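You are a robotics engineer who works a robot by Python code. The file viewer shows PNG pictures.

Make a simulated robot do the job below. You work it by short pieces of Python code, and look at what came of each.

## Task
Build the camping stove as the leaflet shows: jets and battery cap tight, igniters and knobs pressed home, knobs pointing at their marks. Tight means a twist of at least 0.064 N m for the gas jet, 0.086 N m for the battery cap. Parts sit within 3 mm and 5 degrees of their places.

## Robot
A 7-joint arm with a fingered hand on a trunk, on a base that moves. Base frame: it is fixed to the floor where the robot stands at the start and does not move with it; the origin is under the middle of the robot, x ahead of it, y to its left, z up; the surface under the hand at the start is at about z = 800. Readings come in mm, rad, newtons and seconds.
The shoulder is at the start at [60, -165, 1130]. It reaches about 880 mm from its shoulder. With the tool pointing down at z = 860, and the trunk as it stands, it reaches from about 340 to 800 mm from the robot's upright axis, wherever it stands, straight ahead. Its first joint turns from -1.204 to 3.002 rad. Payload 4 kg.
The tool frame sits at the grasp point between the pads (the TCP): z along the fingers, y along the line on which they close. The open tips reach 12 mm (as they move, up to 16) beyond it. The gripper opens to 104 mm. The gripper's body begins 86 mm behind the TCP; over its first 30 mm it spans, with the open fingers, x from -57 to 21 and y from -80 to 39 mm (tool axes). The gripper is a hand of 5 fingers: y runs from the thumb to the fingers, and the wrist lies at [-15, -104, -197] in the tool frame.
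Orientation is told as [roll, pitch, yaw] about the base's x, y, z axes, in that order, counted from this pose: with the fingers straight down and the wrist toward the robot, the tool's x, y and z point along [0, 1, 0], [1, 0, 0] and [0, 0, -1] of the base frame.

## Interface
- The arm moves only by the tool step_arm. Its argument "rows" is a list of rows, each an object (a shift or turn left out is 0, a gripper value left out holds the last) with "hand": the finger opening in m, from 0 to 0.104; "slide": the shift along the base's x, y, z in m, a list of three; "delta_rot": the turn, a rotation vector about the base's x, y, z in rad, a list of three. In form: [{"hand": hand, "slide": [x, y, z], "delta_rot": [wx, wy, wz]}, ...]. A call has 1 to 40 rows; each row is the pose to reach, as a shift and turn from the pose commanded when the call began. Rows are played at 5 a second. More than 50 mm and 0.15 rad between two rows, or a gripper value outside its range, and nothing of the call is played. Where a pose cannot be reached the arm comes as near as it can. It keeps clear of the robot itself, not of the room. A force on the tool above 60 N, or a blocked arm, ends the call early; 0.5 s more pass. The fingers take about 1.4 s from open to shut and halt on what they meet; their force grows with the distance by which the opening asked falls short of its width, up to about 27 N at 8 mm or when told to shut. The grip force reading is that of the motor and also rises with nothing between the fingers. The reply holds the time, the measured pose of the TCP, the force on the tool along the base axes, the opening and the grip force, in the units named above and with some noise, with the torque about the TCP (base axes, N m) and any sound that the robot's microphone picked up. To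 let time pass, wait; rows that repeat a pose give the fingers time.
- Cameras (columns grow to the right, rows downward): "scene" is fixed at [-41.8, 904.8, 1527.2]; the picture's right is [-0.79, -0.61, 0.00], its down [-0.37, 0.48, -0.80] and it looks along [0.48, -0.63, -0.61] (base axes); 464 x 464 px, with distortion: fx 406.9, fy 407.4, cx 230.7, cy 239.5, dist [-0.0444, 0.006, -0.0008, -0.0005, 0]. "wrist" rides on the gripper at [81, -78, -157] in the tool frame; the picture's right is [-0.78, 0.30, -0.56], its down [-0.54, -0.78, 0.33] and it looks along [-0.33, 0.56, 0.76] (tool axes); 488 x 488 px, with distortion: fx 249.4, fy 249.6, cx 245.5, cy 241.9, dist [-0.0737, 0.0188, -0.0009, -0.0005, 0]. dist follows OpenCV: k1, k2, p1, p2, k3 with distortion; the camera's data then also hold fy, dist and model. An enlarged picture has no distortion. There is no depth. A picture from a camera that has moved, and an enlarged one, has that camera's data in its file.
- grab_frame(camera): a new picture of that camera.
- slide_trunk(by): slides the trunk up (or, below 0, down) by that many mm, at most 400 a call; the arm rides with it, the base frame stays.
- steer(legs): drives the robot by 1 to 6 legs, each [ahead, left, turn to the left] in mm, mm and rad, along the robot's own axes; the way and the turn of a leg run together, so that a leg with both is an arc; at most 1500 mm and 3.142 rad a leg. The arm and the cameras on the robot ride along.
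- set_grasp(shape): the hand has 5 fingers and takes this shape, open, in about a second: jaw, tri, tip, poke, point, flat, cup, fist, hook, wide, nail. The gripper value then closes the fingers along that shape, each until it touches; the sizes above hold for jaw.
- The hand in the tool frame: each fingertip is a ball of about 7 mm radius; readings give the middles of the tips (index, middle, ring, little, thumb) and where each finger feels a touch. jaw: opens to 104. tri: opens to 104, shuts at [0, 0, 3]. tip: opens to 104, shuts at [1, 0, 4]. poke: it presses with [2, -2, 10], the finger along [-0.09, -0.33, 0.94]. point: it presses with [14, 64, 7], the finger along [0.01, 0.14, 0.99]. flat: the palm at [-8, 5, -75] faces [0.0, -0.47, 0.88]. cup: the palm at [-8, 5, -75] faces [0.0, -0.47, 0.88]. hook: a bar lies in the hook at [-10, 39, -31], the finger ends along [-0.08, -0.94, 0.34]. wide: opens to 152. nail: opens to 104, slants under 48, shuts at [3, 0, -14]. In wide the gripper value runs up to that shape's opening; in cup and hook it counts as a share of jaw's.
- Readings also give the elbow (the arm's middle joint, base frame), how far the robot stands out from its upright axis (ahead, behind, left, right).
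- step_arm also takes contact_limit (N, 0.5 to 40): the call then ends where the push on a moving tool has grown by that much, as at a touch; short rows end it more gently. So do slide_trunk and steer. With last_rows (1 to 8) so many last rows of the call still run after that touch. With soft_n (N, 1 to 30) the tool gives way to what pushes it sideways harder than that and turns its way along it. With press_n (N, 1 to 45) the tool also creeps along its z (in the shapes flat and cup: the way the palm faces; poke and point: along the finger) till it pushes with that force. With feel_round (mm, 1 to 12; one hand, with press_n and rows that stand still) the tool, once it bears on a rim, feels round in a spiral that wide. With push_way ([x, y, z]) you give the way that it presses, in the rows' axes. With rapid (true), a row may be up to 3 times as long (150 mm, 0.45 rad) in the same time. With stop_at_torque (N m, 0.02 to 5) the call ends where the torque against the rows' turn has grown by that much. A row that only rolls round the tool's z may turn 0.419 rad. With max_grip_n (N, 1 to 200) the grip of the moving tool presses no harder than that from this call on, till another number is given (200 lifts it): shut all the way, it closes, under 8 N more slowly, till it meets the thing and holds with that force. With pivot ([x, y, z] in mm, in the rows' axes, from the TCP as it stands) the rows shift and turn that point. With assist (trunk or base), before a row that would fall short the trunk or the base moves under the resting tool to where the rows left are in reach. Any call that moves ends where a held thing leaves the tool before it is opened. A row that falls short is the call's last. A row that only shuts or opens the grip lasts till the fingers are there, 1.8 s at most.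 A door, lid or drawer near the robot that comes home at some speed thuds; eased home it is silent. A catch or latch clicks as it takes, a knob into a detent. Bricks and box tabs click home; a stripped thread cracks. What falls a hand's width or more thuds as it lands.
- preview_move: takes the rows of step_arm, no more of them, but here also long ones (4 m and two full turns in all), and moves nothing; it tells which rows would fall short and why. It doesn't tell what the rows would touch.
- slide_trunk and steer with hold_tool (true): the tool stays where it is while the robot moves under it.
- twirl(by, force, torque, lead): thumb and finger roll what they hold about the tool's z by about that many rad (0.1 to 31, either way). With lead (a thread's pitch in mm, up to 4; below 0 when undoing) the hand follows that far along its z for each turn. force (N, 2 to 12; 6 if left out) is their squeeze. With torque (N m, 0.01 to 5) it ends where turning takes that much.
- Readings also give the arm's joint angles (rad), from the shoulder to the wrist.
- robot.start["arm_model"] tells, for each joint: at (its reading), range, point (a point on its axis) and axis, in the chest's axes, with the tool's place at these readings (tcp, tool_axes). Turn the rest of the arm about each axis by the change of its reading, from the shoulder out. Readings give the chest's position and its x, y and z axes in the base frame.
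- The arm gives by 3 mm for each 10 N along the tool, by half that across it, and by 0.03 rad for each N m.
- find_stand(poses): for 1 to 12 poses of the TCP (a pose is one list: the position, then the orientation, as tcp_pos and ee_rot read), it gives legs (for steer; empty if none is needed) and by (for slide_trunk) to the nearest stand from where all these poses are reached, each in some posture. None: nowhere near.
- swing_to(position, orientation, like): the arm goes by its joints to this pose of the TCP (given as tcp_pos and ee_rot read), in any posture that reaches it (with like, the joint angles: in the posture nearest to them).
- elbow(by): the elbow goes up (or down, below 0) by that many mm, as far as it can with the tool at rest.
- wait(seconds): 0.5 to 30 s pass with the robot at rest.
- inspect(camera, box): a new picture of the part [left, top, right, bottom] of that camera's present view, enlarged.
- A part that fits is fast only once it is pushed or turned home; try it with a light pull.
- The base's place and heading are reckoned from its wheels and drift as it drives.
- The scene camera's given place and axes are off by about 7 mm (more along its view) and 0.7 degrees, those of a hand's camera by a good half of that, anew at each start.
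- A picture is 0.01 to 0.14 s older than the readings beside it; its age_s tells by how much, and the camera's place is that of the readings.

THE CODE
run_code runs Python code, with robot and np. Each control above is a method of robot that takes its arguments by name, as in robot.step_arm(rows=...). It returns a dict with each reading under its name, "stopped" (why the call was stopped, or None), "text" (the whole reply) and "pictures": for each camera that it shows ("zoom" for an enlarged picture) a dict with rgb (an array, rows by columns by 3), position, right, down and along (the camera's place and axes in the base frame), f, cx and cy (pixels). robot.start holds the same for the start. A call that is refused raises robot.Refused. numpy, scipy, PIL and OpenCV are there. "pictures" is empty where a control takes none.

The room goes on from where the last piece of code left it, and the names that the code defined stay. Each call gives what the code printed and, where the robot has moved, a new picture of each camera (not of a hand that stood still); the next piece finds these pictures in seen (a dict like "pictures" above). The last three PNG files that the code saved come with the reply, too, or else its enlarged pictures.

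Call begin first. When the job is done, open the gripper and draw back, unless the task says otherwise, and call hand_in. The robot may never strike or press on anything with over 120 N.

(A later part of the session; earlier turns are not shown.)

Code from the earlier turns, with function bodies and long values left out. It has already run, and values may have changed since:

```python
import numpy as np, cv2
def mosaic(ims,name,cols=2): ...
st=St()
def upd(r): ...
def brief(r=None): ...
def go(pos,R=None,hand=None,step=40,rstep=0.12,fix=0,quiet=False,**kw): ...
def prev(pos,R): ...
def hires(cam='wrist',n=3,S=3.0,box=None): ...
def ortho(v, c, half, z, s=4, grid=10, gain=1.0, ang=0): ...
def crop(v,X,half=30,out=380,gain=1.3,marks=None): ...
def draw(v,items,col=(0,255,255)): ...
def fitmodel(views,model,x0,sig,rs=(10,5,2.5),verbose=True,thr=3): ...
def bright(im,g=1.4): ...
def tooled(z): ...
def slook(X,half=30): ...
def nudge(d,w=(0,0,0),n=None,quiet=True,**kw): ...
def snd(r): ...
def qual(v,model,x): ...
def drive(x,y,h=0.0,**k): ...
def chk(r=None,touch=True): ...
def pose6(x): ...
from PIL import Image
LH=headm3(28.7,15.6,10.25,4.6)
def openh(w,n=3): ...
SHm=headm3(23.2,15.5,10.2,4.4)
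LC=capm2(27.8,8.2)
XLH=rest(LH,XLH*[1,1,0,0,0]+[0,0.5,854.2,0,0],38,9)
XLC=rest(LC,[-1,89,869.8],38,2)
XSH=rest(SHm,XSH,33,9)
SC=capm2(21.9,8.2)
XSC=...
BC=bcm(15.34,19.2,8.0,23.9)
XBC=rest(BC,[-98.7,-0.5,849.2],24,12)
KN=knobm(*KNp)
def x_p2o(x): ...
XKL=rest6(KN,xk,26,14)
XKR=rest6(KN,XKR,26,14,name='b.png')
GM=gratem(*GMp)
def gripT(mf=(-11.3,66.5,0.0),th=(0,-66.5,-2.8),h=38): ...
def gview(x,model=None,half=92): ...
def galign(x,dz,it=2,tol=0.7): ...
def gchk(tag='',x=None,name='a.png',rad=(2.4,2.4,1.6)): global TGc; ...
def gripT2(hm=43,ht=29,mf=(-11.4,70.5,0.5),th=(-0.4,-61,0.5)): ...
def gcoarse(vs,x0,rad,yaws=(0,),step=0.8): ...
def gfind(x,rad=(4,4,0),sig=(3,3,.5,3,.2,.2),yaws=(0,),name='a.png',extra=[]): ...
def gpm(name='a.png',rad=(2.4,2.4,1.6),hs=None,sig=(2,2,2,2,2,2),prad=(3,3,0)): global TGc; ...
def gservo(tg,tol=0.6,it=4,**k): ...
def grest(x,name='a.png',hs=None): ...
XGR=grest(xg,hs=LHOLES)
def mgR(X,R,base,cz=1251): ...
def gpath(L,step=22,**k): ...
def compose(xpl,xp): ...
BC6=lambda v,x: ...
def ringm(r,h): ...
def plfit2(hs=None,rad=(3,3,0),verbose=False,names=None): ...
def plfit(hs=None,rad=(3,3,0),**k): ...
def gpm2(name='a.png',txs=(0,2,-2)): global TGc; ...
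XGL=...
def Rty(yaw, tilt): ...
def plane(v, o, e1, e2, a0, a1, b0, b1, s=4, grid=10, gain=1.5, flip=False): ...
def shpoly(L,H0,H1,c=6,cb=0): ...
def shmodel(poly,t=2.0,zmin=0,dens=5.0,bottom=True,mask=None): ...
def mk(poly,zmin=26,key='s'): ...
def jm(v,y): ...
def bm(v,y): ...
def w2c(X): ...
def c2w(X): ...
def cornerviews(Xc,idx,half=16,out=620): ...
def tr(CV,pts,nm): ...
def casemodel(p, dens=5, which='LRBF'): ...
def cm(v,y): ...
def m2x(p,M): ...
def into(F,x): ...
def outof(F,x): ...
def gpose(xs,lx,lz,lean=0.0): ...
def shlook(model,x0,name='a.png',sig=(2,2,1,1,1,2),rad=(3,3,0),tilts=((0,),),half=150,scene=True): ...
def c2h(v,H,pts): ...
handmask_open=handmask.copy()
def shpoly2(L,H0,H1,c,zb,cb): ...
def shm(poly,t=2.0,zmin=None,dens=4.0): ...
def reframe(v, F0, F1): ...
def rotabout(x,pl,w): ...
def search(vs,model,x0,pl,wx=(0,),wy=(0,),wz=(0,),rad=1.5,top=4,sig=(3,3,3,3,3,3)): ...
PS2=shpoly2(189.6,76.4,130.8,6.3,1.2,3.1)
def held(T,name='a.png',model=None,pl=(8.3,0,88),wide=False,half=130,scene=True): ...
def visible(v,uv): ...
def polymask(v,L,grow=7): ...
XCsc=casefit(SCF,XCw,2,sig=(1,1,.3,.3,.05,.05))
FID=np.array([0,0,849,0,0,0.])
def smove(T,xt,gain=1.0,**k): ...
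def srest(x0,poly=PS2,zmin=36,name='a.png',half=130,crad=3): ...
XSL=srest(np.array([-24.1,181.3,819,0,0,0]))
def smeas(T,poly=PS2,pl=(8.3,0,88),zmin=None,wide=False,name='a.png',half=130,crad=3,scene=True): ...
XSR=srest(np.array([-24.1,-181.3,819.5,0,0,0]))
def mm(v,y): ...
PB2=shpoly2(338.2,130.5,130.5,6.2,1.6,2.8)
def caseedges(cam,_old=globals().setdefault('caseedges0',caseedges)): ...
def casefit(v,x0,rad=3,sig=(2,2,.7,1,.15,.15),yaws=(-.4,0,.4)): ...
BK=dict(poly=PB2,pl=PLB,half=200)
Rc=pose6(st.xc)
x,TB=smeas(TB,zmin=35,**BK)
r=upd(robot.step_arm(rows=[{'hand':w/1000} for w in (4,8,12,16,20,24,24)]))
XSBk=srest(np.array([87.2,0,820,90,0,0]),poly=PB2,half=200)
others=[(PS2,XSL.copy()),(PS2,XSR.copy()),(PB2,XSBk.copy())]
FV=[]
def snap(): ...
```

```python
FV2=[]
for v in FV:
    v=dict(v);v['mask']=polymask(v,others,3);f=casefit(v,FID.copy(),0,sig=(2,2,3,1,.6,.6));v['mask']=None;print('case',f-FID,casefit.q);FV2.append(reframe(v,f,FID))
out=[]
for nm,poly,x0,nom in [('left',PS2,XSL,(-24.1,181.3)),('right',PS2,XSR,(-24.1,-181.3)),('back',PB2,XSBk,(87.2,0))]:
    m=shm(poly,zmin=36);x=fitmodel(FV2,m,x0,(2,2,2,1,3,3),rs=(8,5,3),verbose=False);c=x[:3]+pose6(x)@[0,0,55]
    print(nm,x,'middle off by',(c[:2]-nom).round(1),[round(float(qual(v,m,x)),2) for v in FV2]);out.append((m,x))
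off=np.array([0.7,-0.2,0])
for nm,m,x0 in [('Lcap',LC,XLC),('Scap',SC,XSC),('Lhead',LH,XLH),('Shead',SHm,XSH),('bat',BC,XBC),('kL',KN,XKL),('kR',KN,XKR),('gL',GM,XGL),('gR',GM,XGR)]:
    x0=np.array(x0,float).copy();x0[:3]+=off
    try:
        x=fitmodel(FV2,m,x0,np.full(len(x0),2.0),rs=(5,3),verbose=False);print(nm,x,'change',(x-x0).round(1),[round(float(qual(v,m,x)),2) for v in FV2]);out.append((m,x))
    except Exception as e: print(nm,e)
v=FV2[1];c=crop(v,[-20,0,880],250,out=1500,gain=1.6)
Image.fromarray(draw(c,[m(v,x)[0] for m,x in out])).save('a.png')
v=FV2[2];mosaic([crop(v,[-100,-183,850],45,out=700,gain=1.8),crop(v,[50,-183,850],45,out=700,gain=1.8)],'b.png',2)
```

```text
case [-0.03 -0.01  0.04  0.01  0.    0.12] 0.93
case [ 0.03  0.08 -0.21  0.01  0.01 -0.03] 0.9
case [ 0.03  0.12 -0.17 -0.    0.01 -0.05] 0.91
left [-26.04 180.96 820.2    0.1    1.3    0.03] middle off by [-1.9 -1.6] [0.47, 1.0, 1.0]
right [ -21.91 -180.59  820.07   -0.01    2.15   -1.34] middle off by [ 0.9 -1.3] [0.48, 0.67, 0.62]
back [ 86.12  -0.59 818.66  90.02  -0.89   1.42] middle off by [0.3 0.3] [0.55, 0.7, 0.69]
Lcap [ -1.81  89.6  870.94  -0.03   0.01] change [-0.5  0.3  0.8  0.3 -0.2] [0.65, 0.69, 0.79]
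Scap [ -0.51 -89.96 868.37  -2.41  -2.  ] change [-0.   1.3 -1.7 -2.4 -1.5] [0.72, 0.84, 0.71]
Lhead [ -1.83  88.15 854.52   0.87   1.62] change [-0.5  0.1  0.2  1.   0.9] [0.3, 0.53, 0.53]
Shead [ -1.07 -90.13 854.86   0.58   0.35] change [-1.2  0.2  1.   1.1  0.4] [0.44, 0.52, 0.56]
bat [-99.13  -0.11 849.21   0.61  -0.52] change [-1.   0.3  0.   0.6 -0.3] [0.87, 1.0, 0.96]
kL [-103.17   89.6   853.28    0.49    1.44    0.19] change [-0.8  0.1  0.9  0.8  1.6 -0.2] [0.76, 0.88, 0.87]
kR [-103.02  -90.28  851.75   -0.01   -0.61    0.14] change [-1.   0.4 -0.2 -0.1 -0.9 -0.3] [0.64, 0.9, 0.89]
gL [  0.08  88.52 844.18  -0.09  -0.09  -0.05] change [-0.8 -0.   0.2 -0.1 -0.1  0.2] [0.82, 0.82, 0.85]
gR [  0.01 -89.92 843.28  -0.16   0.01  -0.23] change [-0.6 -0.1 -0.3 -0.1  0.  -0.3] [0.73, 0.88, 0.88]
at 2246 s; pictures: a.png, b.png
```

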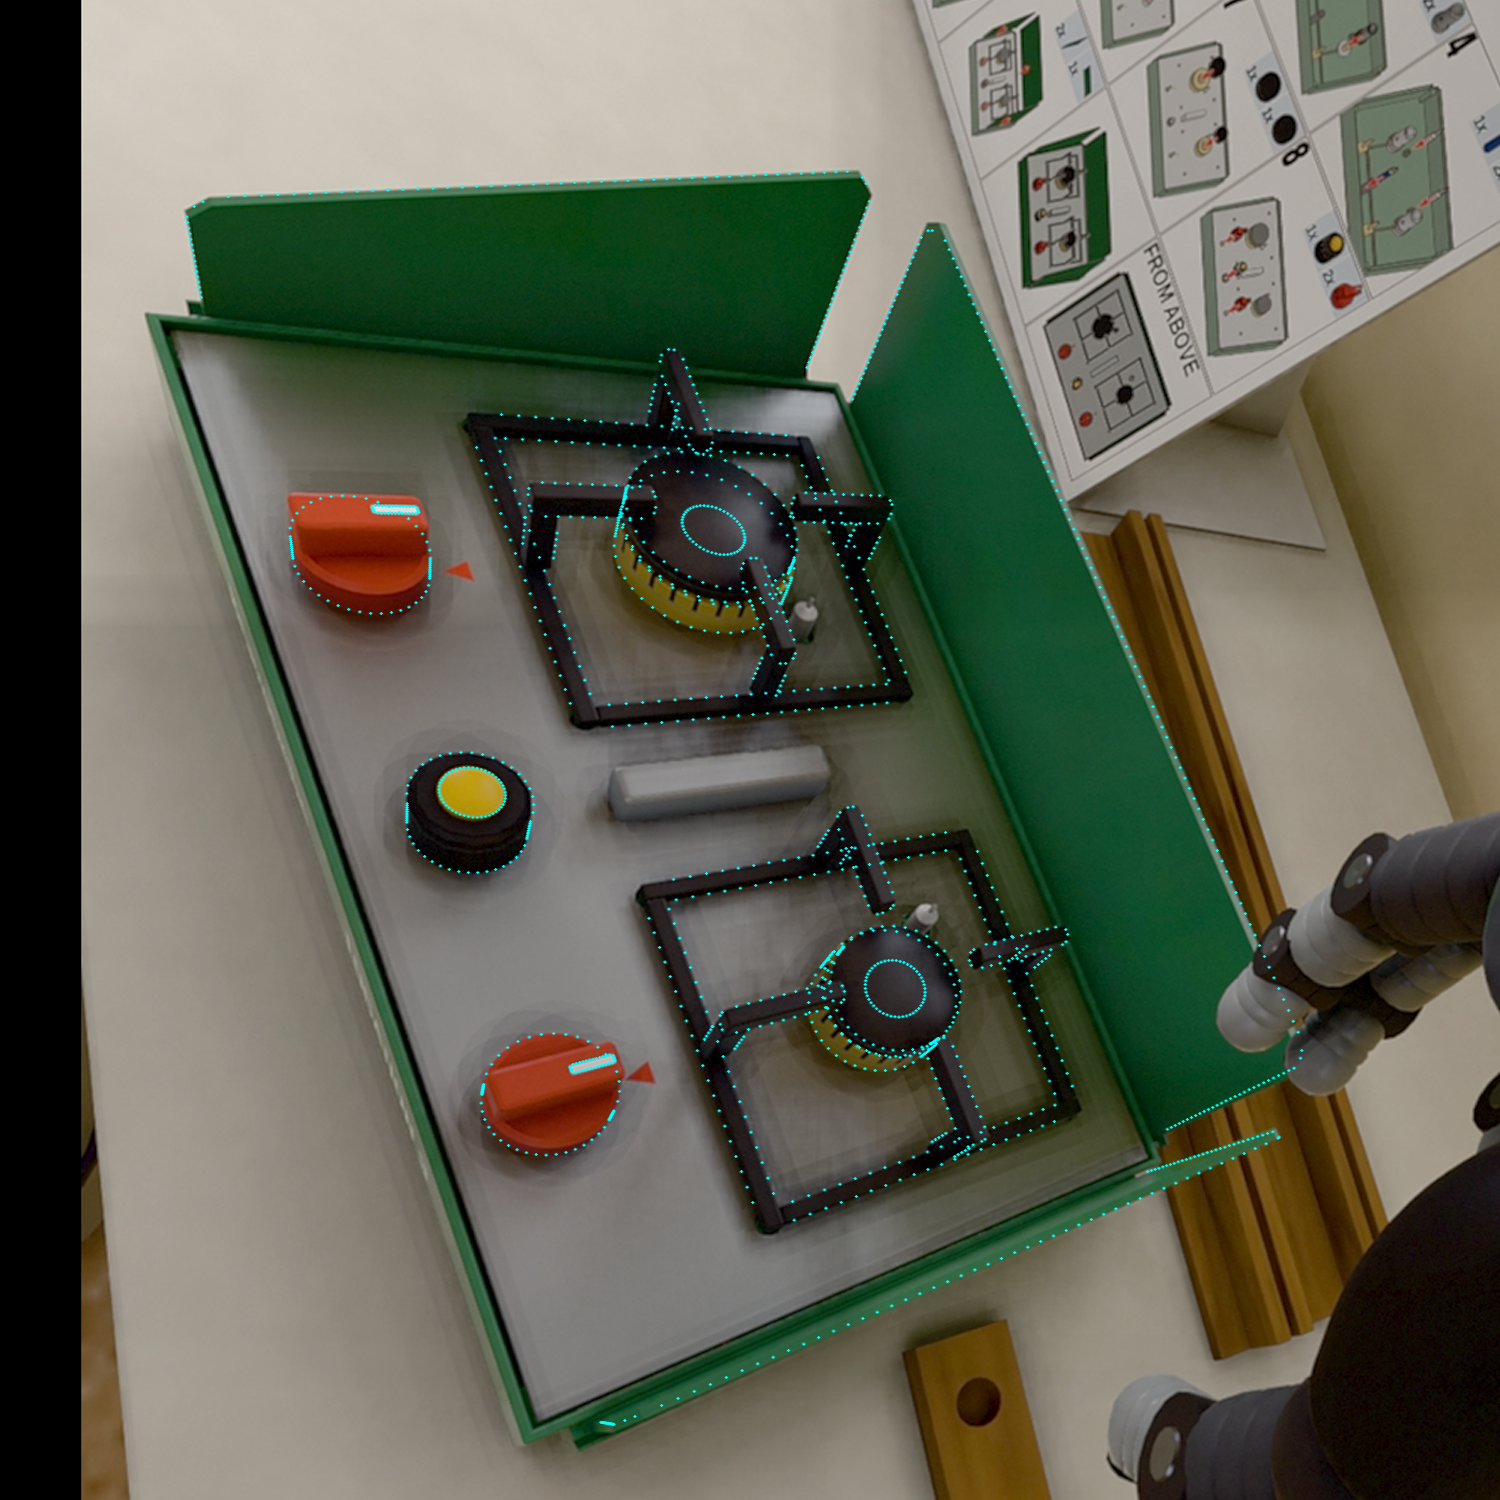

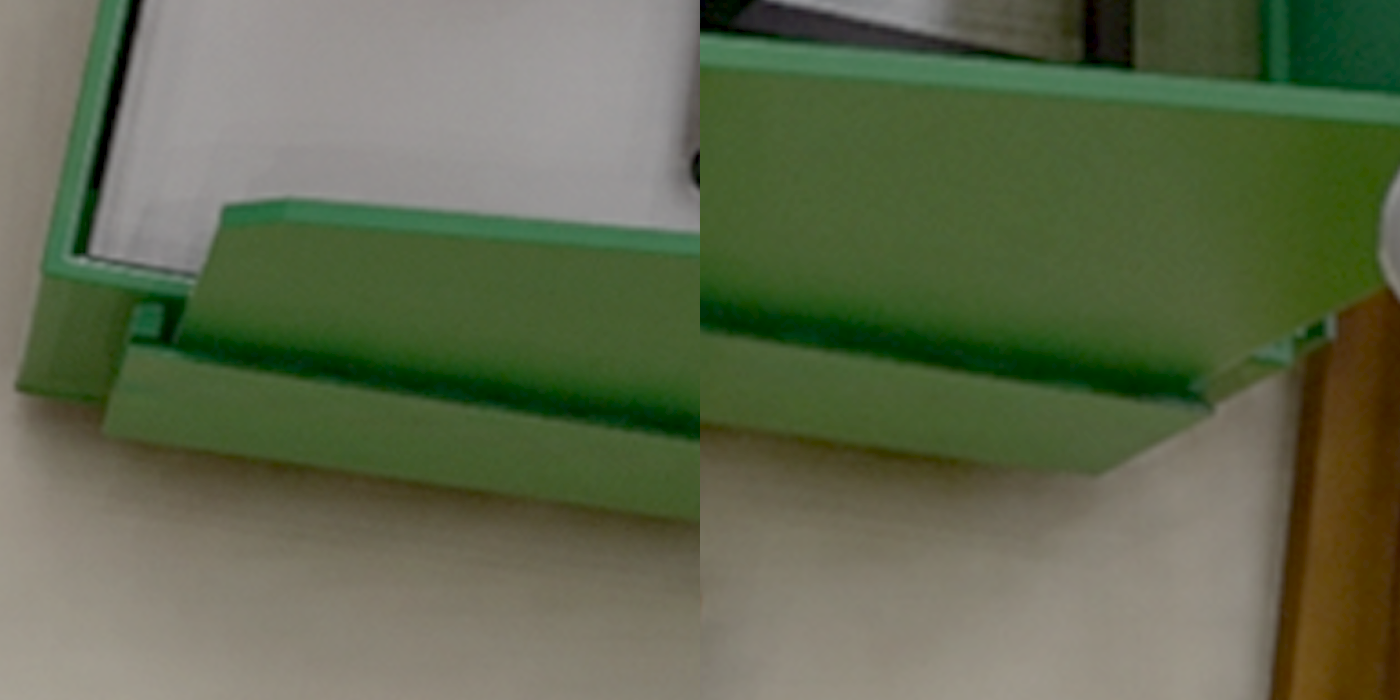

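```python
F=st.xc.copy();F[4:]=0;F[2]=849
yawL=np.radians(F[3])+np.pi/2
p=outof(F,np.array([10,257,1040,0,0,0]))[:3];print(prev(p,[0,0,yawL]).split('\n')[0])
go([440,0,1060],[0,0,1.6],quiet=True);chk(touch=False)
go(p,[0,0,yawL]);chk(touch=False);snap();print(FV[-1]['position'],st.r['elbow'],st.r['joint angles'])
v=FV[-1];S=reframe(slook(outof(XCsc,XSL)[:3]+[0,0,55],130),XCsc,FID)
for t in (2,2.5,3):
    m=shm(PS2,t=t,zmin=36);x=fitmodel([v,S]+FV2[1:],m,XSL,(2,2,2,1,3,3),rs=(6,4,3),verbose=False);print(t,x,x[:3]+pose6(x)@[0,0,60],[round(float(qual(w,m,x)),2) for w in [v,S]+FV2[1:]])
mosaic([ortho(v,(-24,181),(115,25),z,s=5,grid=5,gain=1.7) for z in (850,897,950)],'a.png',3)
mosaic([crop(v,[-24,181,880],130,out=950,gain=1.7),crop(S,[-24,181,880],120,out=950,gain=1.7)],'b.png',2)
```

```text
every row is in reach
t 2249.9 p [407.8, 329.4, 1043.6] rot [0.003, 0.003, 1.758] F [-0.4, 0.4, -0.6] T [0.06, -0.02, 0.01] w 58.5 g 0.0 stop None
[444.71  74.64 850.23  10.7    0.18   0.39] 0.82
[ -76.88  182.98 1202.12] [311.0, -24.0, 1099.5] [1.058, 0.405, -0.939, 1.827, 1.513, -1.497, -0.525]
2 [-25.84 181.73 820.44   0.19   1.89  -0.11] [-25.95 179.75 880.41] [0.82, 0.95, 1.0, 1.0]
2.5 [-25.86 181.4  820.08   0.11   1.6   -0.13] [-25.99 179.73 880.06] [0.79, 0.95, 1.0, 1.0]
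3 [-25.9  180.96 819.7    0.04   1.24  -0.12] [-26.03 179.66 879.69] [0.75, 0.96, 1.0, 1.0]
at 2250 s; pictures: scene, wrist, a.png, b.png
```

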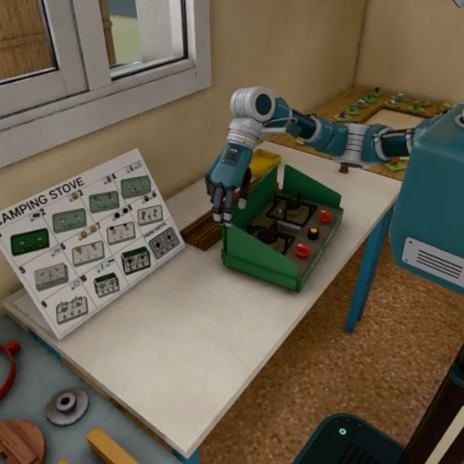

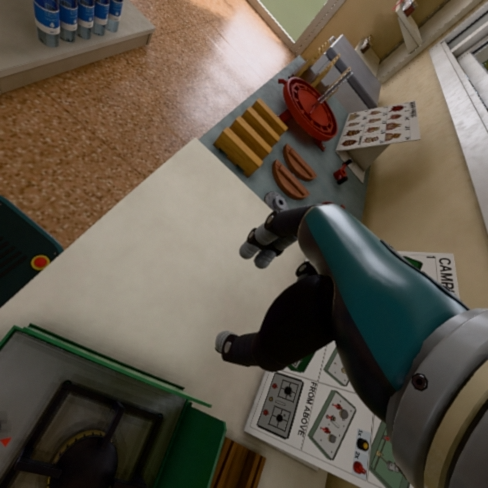

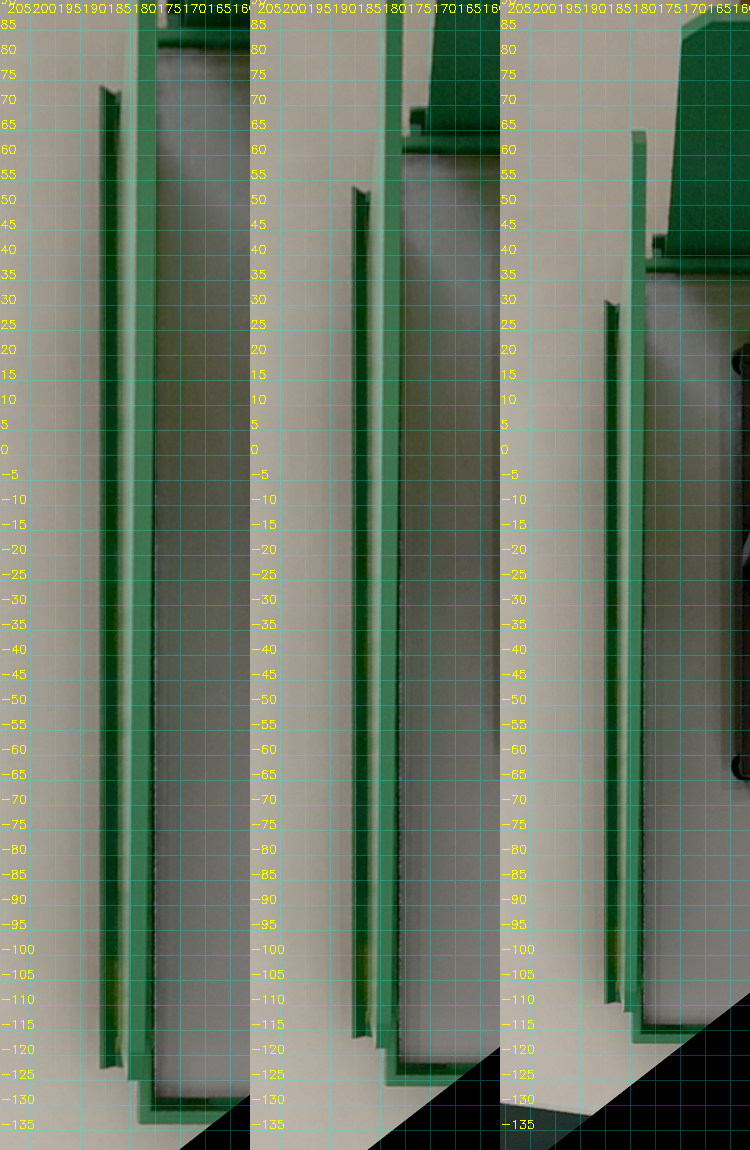

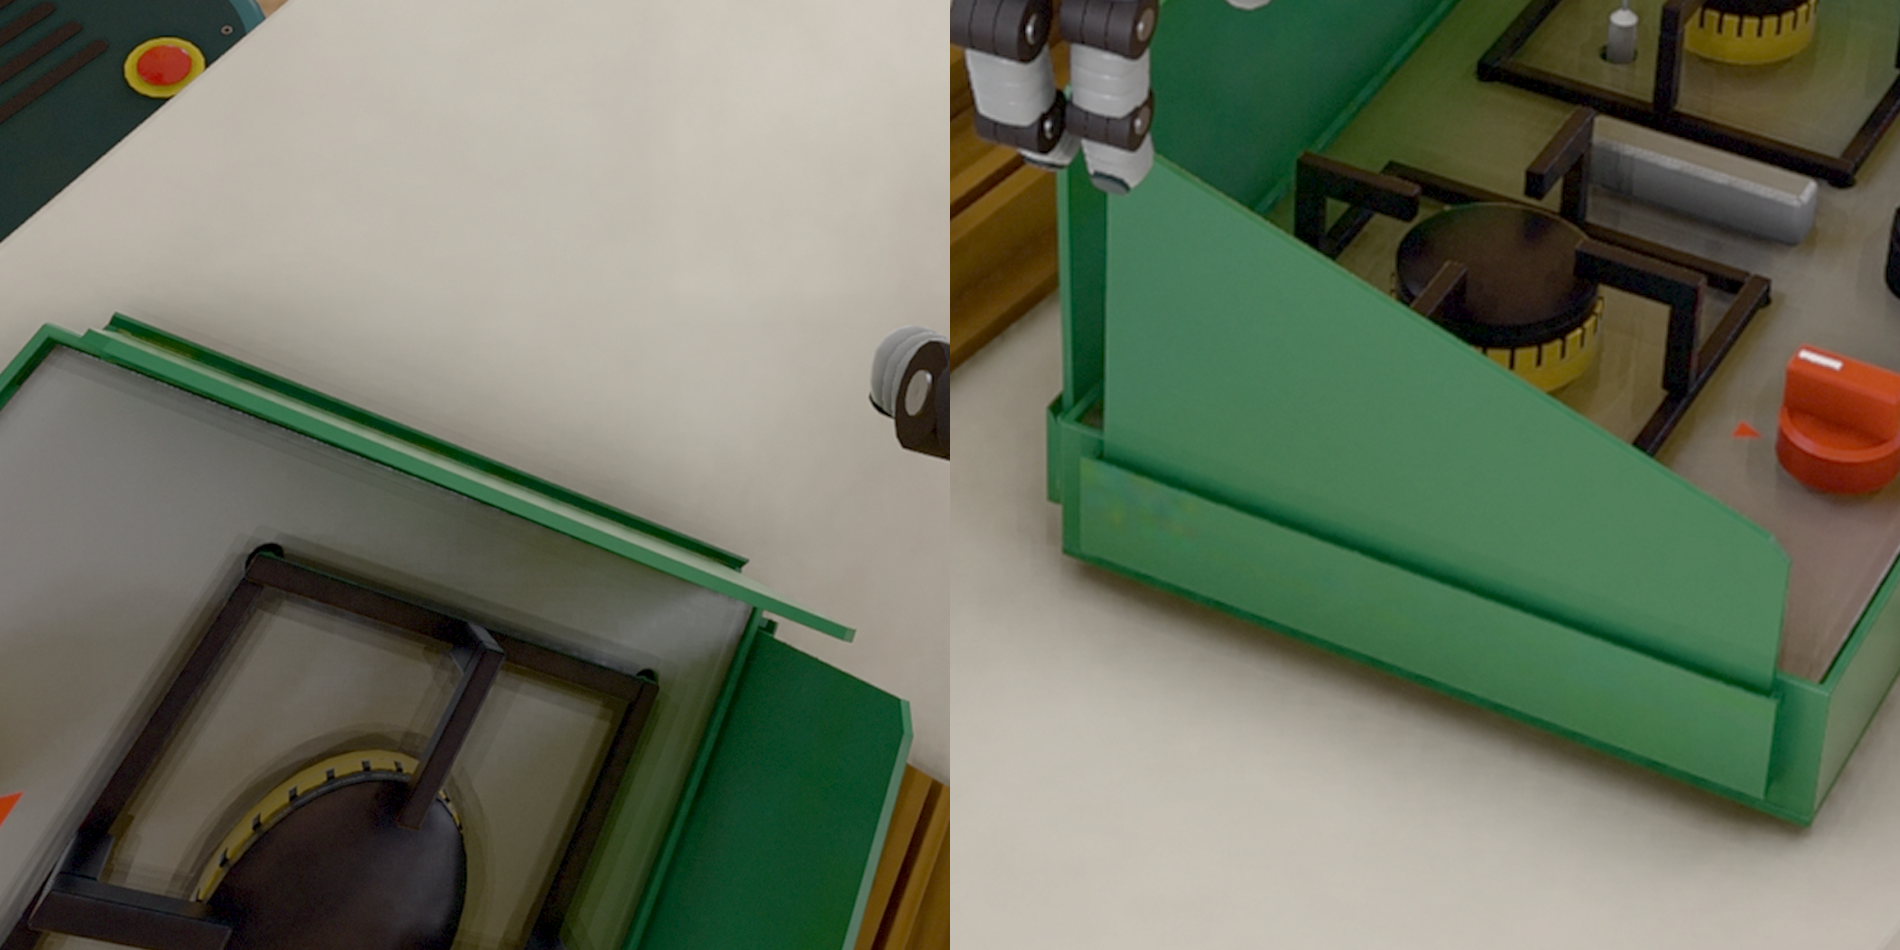

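```python
go([400,120,1100],[0,0,1.0],quiet=True);chk(touch=False)
go([420,40,1110],[0,0,0.3]);chk(touch=False)
upd(robot.set_grasp(shape='jaw'));openh(104,n=3)
drive(-230,200)
upd(robot.wait(seconds=2));brief();print(st.r.get('touch'))
S=slook([480,40,860],300);Image.fromarray(bright(S['rgb'],1.3)).resize((1100,1100)).save('a.png')
s0=robot.start['pictures']['scene']['rgb'];s1=robot.grab_frame(camera='scene')['pictures']['scene']['rgb']
mosaic([cv2.resize(s0,(900,900)),cv2.resize(s1,(900,900))],'b.png',2)
```

```text
t 2254.0 p [419.7, 42.6, 1109.4] rot [0.011, 0.002, 0.305] F [-0.4, -0.4, 0.8] T [-0.02, 0.01, 0.0] w 58.5 g 0.1 stop None
t 2255.7 p [419.7, 42.7, 1109.3] rot [0.01, 0.003, 0.306] F [-0.8, -0.6, -0.4] T [0.0, 0.02, 0.02] w 99.1 g 0.1 stop None
base [-216.4, 195.9, 0.001] None [233.8, -20.1, 1108.7]
t 2259.8 p [234.3, -19.7, 1108.5] rot [0.011, 0.003, 0.315] F [0.6, 0.6, -0.1] T [0.01, 0.0, 0.02] w 99.1 g 0.0 stop None
None
at 2260 s; pictures: scene, wrist, a.png, b.png
```

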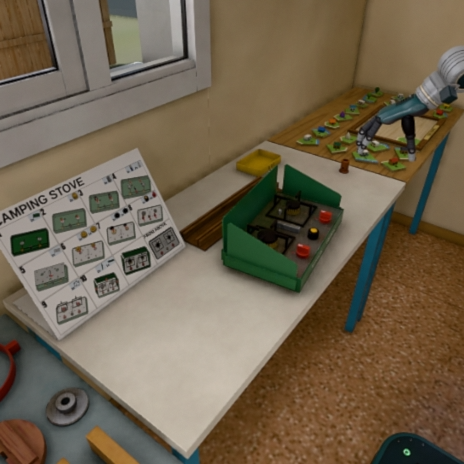

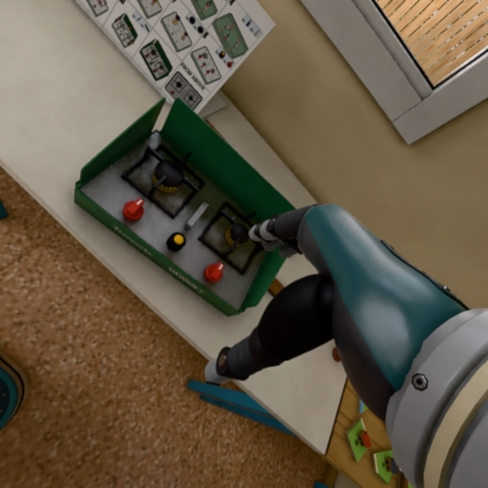

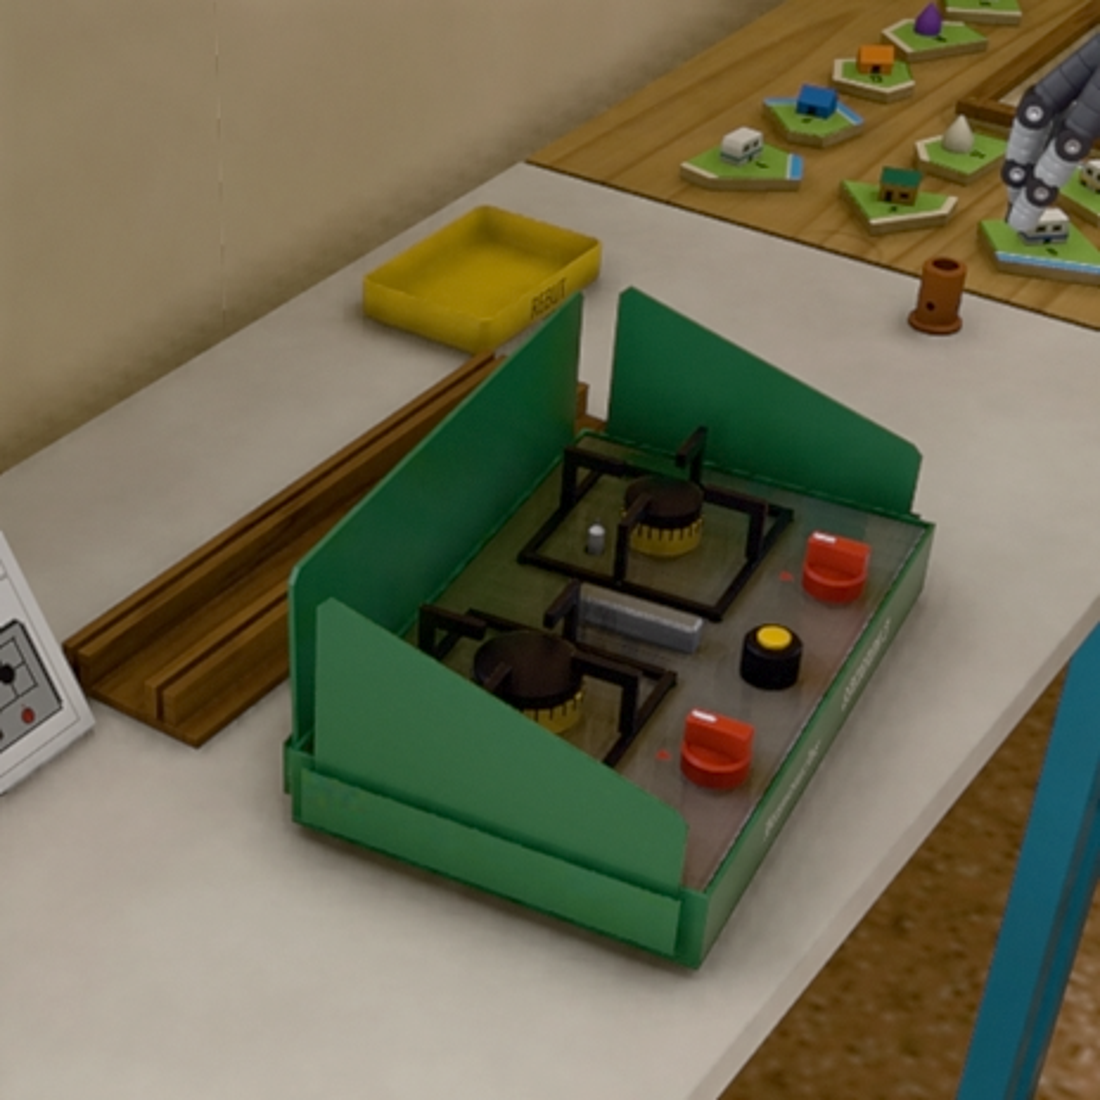

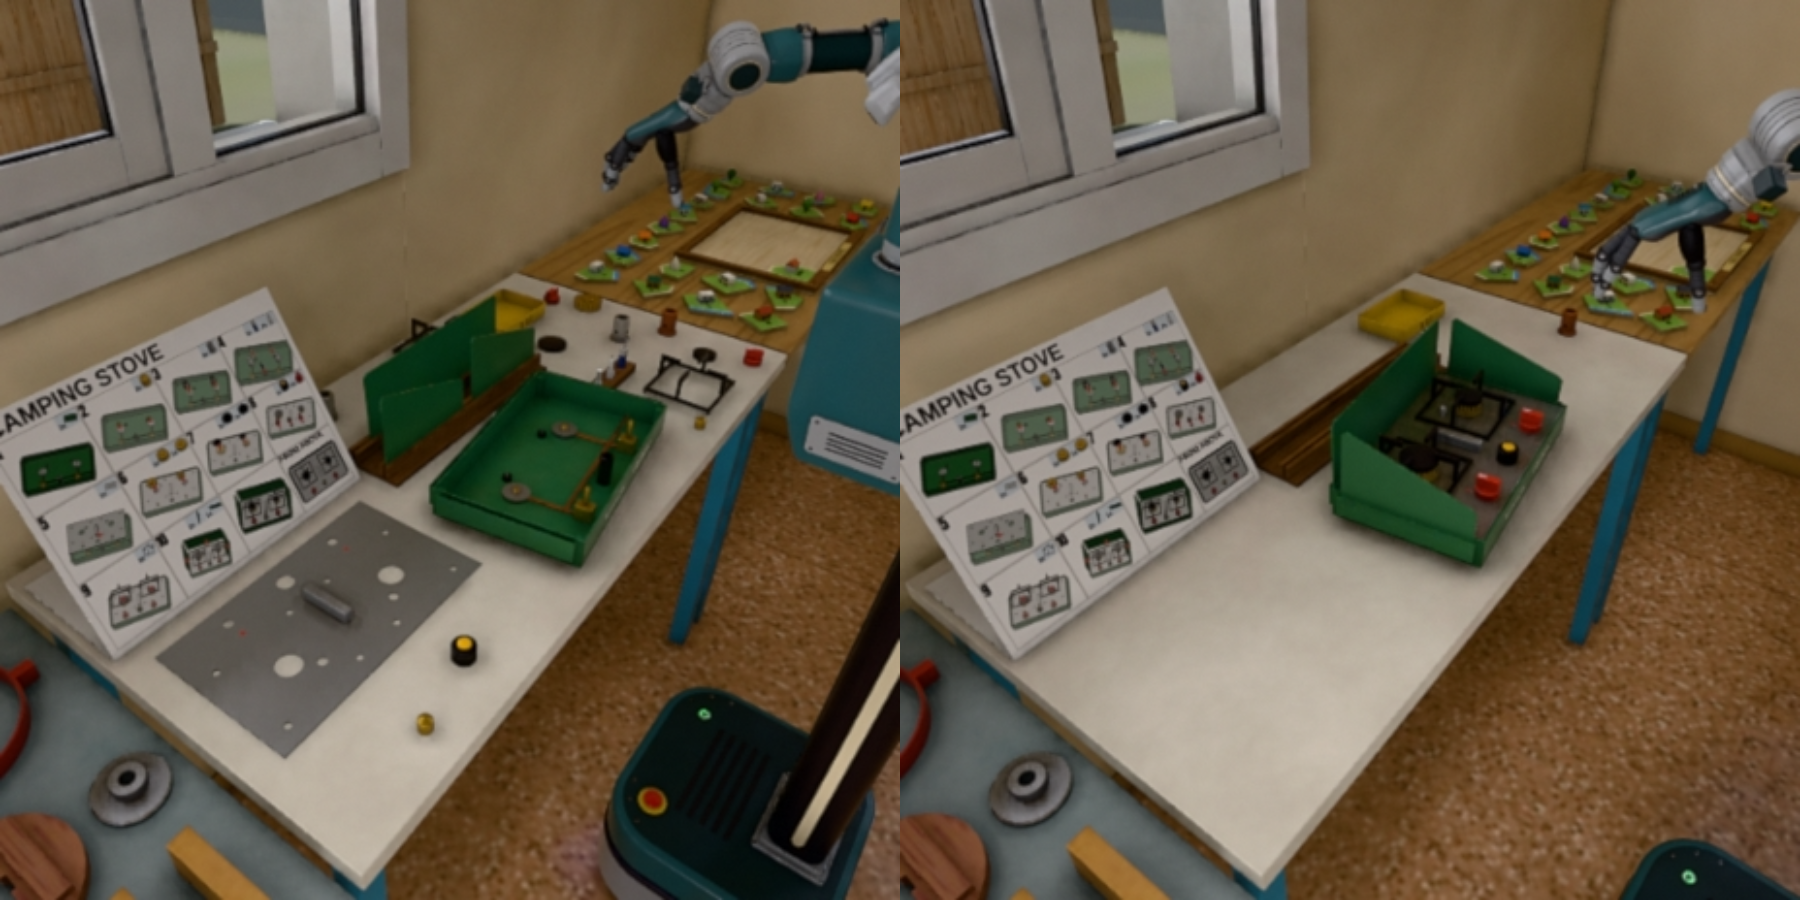

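Request:
hand_in()

```text
Handed in.
```

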